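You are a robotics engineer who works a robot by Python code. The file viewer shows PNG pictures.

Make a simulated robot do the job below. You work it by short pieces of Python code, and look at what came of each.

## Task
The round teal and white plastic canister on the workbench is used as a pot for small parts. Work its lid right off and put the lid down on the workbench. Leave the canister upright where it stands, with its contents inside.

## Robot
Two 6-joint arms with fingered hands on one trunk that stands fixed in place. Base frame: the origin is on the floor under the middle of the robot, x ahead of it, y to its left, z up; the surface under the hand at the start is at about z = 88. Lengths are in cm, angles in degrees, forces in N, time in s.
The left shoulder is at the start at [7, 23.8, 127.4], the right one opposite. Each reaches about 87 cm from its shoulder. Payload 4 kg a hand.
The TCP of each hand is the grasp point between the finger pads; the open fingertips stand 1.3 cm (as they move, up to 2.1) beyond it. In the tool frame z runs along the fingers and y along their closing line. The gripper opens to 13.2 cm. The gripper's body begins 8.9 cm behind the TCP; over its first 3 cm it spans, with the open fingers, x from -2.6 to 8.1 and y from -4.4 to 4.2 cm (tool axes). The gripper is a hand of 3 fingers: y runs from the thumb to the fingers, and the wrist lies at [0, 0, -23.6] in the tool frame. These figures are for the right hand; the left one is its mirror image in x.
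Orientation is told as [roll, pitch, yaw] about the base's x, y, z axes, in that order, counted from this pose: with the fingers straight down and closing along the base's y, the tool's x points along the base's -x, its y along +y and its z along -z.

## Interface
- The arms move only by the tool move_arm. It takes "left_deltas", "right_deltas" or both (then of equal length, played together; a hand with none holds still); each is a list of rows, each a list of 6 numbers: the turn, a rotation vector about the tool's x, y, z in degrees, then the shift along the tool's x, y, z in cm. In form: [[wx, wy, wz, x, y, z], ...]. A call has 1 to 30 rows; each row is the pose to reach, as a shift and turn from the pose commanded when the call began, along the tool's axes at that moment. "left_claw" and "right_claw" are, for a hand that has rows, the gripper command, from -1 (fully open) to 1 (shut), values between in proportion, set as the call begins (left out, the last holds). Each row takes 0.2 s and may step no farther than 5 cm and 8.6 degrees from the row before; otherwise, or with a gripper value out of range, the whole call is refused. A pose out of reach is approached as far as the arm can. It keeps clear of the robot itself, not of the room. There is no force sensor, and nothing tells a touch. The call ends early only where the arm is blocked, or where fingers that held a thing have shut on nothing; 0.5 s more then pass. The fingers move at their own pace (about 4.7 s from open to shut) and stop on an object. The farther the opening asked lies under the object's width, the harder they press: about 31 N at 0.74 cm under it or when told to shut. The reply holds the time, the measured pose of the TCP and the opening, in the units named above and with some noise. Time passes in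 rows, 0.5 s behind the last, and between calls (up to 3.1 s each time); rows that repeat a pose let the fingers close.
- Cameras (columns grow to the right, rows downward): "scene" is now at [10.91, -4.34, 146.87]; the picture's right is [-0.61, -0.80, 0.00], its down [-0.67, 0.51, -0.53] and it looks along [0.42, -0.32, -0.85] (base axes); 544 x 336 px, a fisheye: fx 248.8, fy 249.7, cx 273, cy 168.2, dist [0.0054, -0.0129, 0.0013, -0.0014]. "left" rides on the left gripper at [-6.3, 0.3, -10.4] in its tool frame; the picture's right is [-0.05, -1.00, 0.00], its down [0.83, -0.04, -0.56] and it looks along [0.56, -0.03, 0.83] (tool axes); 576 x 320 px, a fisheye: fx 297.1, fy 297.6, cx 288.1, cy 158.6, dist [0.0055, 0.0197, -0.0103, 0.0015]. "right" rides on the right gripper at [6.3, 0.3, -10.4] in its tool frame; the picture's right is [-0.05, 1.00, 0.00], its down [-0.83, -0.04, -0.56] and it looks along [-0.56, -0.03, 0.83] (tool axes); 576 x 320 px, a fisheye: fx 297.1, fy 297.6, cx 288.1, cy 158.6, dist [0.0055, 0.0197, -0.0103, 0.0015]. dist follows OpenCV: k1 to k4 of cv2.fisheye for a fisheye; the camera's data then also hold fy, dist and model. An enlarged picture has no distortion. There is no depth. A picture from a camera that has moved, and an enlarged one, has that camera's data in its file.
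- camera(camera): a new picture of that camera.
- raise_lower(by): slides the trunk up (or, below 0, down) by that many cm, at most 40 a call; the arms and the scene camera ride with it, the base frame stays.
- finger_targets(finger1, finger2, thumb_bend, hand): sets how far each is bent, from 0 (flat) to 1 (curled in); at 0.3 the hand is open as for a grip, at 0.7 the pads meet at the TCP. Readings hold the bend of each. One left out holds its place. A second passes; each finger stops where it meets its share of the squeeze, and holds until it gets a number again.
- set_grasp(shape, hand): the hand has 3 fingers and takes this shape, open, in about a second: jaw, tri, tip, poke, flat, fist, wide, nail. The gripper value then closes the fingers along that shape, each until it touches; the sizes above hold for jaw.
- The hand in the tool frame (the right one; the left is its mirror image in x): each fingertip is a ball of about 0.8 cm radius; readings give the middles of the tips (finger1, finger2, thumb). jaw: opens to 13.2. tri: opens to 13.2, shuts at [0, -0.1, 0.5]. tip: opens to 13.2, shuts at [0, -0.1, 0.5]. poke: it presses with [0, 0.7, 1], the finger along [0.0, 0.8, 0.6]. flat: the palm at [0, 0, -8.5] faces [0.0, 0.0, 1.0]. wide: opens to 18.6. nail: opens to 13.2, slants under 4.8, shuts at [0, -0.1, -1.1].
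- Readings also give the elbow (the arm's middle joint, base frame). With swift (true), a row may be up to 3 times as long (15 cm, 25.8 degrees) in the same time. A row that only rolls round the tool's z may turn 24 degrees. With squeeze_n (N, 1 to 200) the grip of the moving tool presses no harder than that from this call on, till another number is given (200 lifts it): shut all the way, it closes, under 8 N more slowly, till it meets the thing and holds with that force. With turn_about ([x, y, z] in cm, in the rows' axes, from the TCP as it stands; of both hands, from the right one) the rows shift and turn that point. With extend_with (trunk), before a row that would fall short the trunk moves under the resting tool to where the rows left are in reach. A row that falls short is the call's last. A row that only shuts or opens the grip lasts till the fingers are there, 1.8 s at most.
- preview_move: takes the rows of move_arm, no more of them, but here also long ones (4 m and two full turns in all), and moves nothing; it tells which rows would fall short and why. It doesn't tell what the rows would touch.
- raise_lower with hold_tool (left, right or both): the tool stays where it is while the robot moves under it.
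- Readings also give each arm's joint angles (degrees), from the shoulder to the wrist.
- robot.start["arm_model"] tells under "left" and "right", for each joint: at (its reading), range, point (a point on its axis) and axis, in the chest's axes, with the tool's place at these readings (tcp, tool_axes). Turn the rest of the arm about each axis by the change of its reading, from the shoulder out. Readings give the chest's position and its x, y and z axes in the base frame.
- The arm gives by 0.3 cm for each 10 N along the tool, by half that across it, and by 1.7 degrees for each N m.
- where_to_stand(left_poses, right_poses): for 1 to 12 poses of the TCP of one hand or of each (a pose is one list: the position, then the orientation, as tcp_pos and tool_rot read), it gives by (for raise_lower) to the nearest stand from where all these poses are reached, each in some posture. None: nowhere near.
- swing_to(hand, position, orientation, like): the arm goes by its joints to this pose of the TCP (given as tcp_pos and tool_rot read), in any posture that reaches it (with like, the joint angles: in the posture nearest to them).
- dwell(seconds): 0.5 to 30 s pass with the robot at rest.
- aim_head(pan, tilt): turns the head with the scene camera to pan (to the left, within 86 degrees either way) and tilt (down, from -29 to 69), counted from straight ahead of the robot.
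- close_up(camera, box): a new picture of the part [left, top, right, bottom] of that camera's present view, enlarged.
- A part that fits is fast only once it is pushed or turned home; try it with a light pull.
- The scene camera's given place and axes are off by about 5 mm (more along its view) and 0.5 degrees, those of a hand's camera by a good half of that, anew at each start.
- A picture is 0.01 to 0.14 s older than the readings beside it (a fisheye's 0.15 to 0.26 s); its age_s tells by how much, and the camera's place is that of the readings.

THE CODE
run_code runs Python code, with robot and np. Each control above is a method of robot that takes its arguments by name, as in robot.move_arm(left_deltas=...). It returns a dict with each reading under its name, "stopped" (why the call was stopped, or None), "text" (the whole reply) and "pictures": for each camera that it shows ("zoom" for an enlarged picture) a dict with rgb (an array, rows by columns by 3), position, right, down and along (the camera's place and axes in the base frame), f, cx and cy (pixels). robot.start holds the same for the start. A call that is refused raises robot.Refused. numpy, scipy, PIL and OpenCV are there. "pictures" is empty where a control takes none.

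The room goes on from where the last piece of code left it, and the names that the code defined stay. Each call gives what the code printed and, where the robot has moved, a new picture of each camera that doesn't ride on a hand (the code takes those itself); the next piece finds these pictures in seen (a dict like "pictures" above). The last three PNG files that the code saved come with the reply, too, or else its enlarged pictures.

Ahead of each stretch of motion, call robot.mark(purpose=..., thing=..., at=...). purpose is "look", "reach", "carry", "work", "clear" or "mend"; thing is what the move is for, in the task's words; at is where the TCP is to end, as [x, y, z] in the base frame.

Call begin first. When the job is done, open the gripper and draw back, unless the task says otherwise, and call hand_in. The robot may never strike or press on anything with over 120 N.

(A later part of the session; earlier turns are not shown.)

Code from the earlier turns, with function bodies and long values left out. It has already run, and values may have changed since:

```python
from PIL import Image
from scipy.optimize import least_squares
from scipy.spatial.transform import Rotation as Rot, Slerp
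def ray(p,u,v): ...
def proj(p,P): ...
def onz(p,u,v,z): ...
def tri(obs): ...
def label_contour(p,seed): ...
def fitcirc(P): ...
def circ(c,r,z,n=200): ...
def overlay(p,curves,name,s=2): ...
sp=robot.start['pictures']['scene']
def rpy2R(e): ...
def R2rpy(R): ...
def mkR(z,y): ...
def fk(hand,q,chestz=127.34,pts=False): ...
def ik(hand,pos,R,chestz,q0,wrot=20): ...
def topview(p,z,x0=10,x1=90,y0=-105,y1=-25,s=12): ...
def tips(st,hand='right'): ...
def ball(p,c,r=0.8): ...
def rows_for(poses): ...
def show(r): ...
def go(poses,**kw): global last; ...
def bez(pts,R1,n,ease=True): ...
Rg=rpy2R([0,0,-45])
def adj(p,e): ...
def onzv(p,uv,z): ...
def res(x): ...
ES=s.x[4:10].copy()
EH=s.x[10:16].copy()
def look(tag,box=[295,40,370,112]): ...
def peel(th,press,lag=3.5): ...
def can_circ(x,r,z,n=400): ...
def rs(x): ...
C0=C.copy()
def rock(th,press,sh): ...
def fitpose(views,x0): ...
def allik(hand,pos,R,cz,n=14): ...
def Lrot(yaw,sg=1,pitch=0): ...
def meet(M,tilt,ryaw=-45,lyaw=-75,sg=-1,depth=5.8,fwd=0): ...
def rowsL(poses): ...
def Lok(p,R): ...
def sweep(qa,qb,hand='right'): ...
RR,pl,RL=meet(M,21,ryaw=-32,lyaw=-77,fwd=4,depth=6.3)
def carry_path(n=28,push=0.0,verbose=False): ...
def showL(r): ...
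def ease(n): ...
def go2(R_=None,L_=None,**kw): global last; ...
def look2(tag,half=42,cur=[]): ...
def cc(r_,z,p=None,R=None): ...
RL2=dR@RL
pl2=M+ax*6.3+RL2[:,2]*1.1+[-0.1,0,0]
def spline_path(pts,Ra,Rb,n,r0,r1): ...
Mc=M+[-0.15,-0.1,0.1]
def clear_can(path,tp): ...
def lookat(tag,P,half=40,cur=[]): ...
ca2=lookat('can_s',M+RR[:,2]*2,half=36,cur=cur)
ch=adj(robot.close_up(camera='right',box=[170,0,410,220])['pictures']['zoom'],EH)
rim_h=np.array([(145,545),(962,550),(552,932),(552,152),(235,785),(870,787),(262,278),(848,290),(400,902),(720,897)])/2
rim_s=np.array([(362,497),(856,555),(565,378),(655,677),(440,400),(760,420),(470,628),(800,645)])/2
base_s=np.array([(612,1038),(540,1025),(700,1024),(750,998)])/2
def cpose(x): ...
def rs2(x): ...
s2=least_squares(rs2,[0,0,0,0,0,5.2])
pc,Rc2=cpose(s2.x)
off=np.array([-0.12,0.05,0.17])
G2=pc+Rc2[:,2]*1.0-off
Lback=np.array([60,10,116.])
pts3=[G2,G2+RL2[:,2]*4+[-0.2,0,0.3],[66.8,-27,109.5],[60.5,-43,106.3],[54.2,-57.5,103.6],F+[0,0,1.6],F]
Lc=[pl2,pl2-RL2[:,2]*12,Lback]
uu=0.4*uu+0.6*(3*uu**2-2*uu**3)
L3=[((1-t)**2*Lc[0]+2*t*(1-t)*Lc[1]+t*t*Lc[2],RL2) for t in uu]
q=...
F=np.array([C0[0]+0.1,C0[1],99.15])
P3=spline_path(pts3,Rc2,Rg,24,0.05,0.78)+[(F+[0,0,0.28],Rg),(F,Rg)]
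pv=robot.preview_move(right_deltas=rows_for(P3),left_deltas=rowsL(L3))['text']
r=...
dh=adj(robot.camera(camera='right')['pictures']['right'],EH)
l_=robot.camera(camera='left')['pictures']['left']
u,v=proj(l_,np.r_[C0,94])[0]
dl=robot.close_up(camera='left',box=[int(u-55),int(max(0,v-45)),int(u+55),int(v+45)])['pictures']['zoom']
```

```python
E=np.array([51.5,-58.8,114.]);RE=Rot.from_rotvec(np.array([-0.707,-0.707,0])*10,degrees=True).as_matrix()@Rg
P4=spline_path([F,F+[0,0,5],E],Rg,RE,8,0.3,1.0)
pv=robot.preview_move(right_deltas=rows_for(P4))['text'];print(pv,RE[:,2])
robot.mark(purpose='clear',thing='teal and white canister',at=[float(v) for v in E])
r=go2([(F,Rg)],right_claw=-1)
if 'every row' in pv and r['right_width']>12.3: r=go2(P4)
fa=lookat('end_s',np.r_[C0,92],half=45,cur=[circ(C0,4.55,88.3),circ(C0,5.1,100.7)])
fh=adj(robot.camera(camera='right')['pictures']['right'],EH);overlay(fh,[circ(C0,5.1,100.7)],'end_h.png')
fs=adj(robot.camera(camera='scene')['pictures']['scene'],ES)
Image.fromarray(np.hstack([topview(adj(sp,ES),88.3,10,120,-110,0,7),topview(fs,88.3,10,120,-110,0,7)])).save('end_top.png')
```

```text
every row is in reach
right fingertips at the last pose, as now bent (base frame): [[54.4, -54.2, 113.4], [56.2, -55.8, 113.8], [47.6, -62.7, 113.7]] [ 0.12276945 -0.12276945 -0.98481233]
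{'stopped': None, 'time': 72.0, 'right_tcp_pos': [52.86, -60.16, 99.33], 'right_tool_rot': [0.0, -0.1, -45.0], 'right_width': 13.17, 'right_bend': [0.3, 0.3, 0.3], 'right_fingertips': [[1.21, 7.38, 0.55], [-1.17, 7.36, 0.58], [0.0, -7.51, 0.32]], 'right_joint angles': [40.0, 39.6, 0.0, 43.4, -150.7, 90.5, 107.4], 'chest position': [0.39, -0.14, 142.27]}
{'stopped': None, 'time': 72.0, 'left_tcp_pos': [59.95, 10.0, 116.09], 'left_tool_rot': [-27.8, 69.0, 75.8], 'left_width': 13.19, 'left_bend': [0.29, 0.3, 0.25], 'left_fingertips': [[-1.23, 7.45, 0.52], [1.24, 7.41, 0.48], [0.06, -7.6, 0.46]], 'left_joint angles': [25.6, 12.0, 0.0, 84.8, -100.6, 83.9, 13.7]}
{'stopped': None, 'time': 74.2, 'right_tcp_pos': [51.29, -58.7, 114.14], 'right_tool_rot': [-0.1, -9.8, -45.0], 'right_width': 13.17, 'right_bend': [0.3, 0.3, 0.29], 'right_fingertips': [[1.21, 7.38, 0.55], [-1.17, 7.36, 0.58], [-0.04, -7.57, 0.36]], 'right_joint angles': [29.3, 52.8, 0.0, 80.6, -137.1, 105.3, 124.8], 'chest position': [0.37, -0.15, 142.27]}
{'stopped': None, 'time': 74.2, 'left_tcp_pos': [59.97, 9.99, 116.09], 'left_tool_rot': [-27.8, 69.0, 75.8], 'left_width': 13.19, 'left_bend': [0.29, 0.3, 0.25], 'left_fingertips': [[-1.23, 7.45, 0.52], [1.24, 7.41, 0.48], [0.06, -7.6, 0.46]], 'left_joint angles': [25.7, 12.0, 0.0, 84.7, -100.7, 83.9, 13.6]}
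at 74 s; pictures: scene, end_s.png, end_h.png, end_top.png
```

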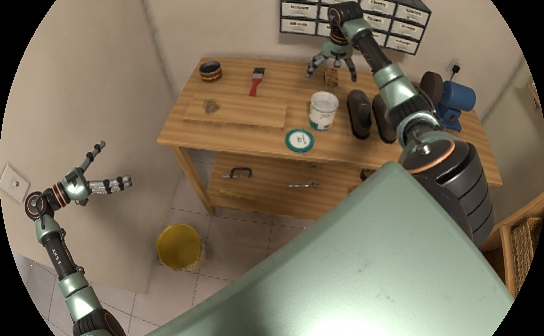

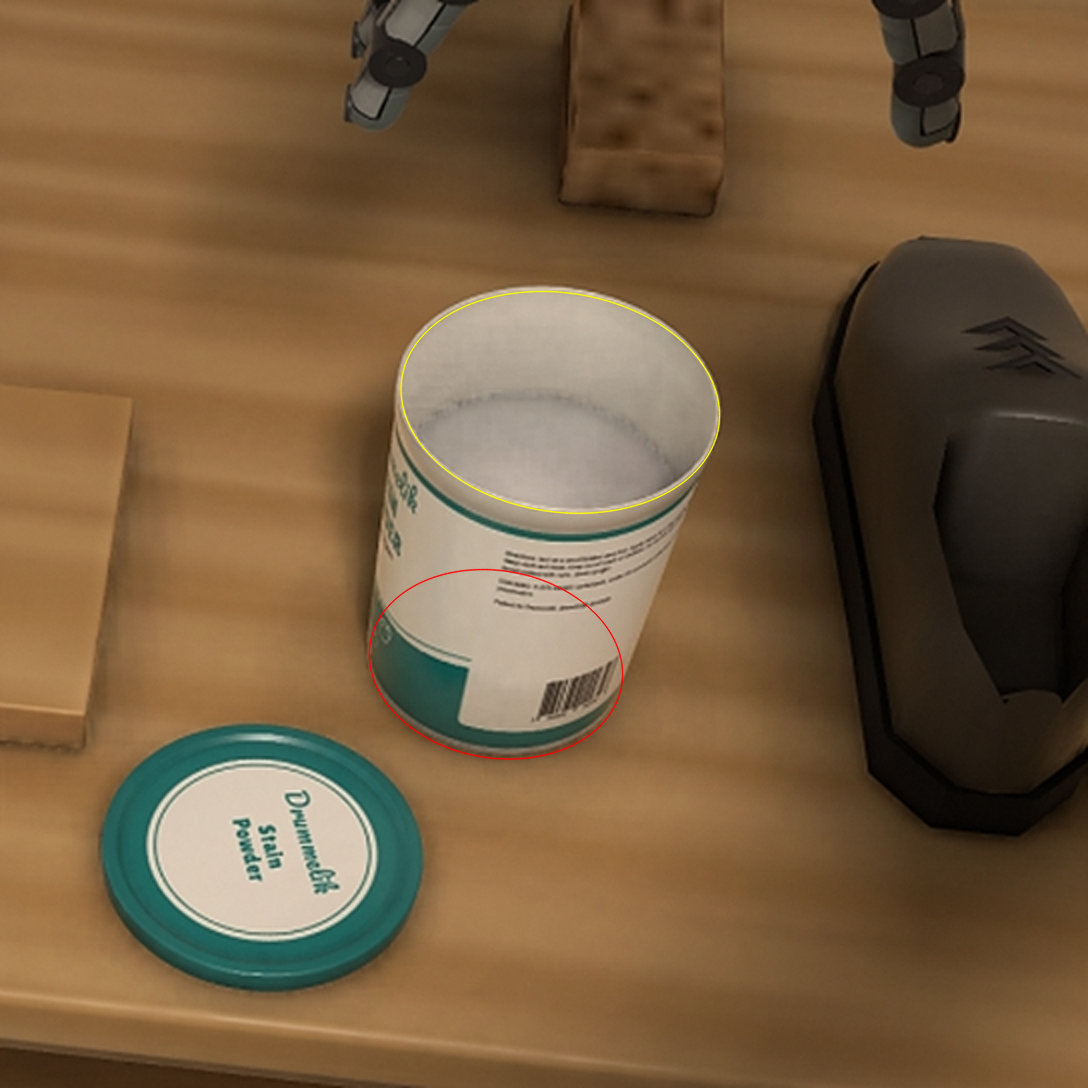

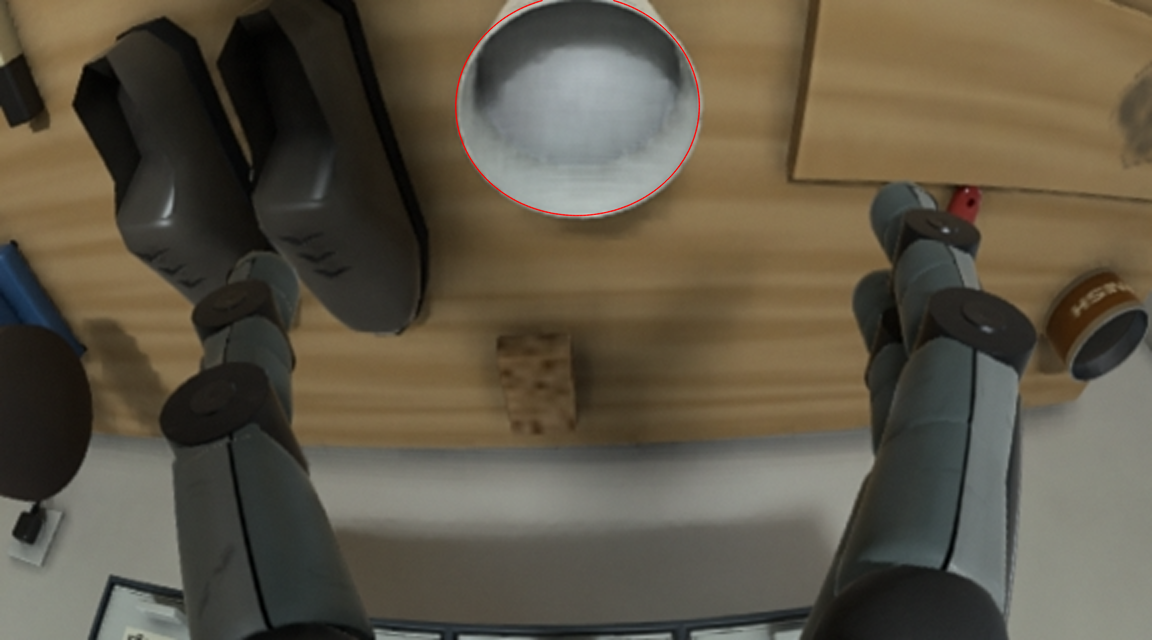

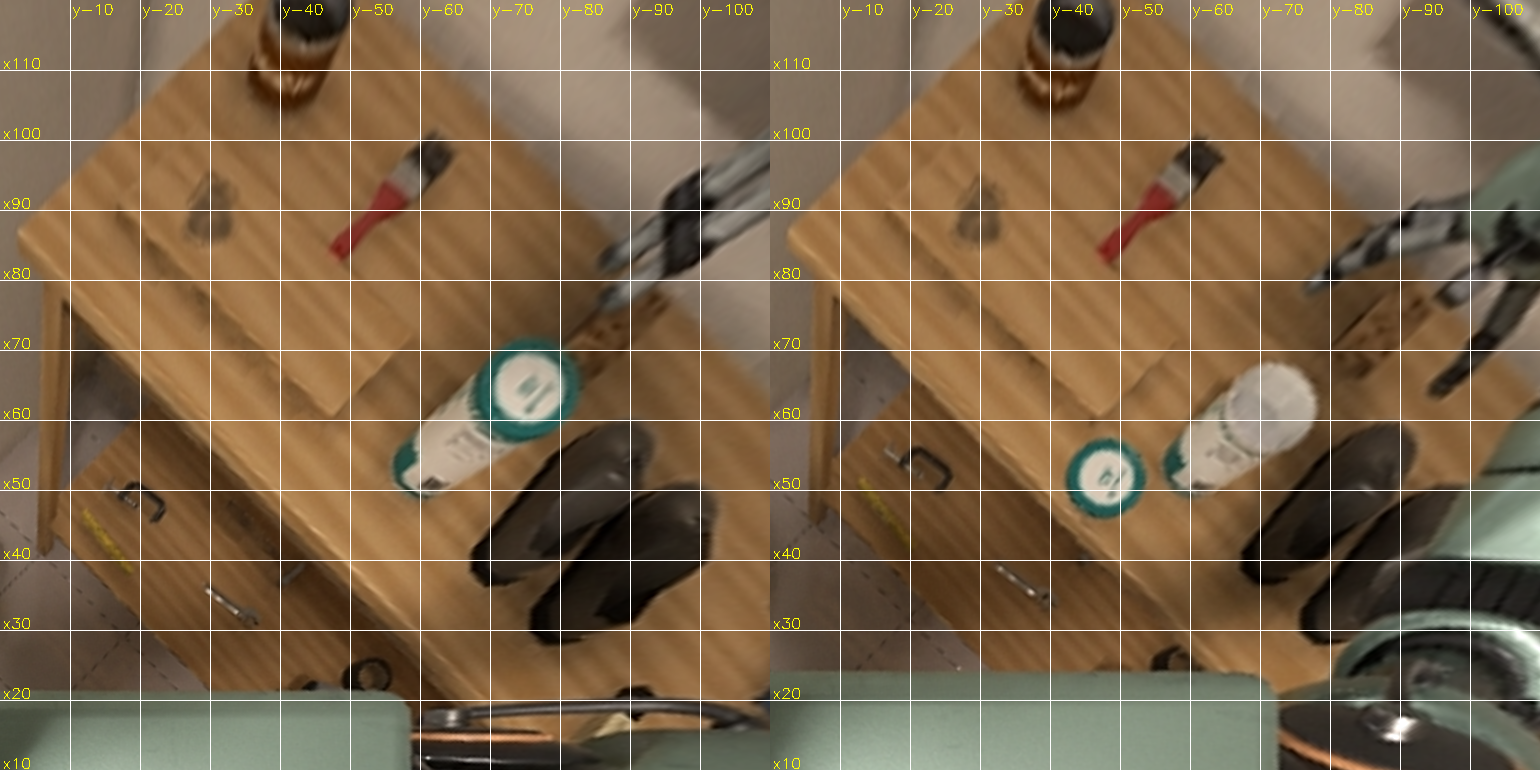

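Request:
hand_in()

```text
Handed in.
```

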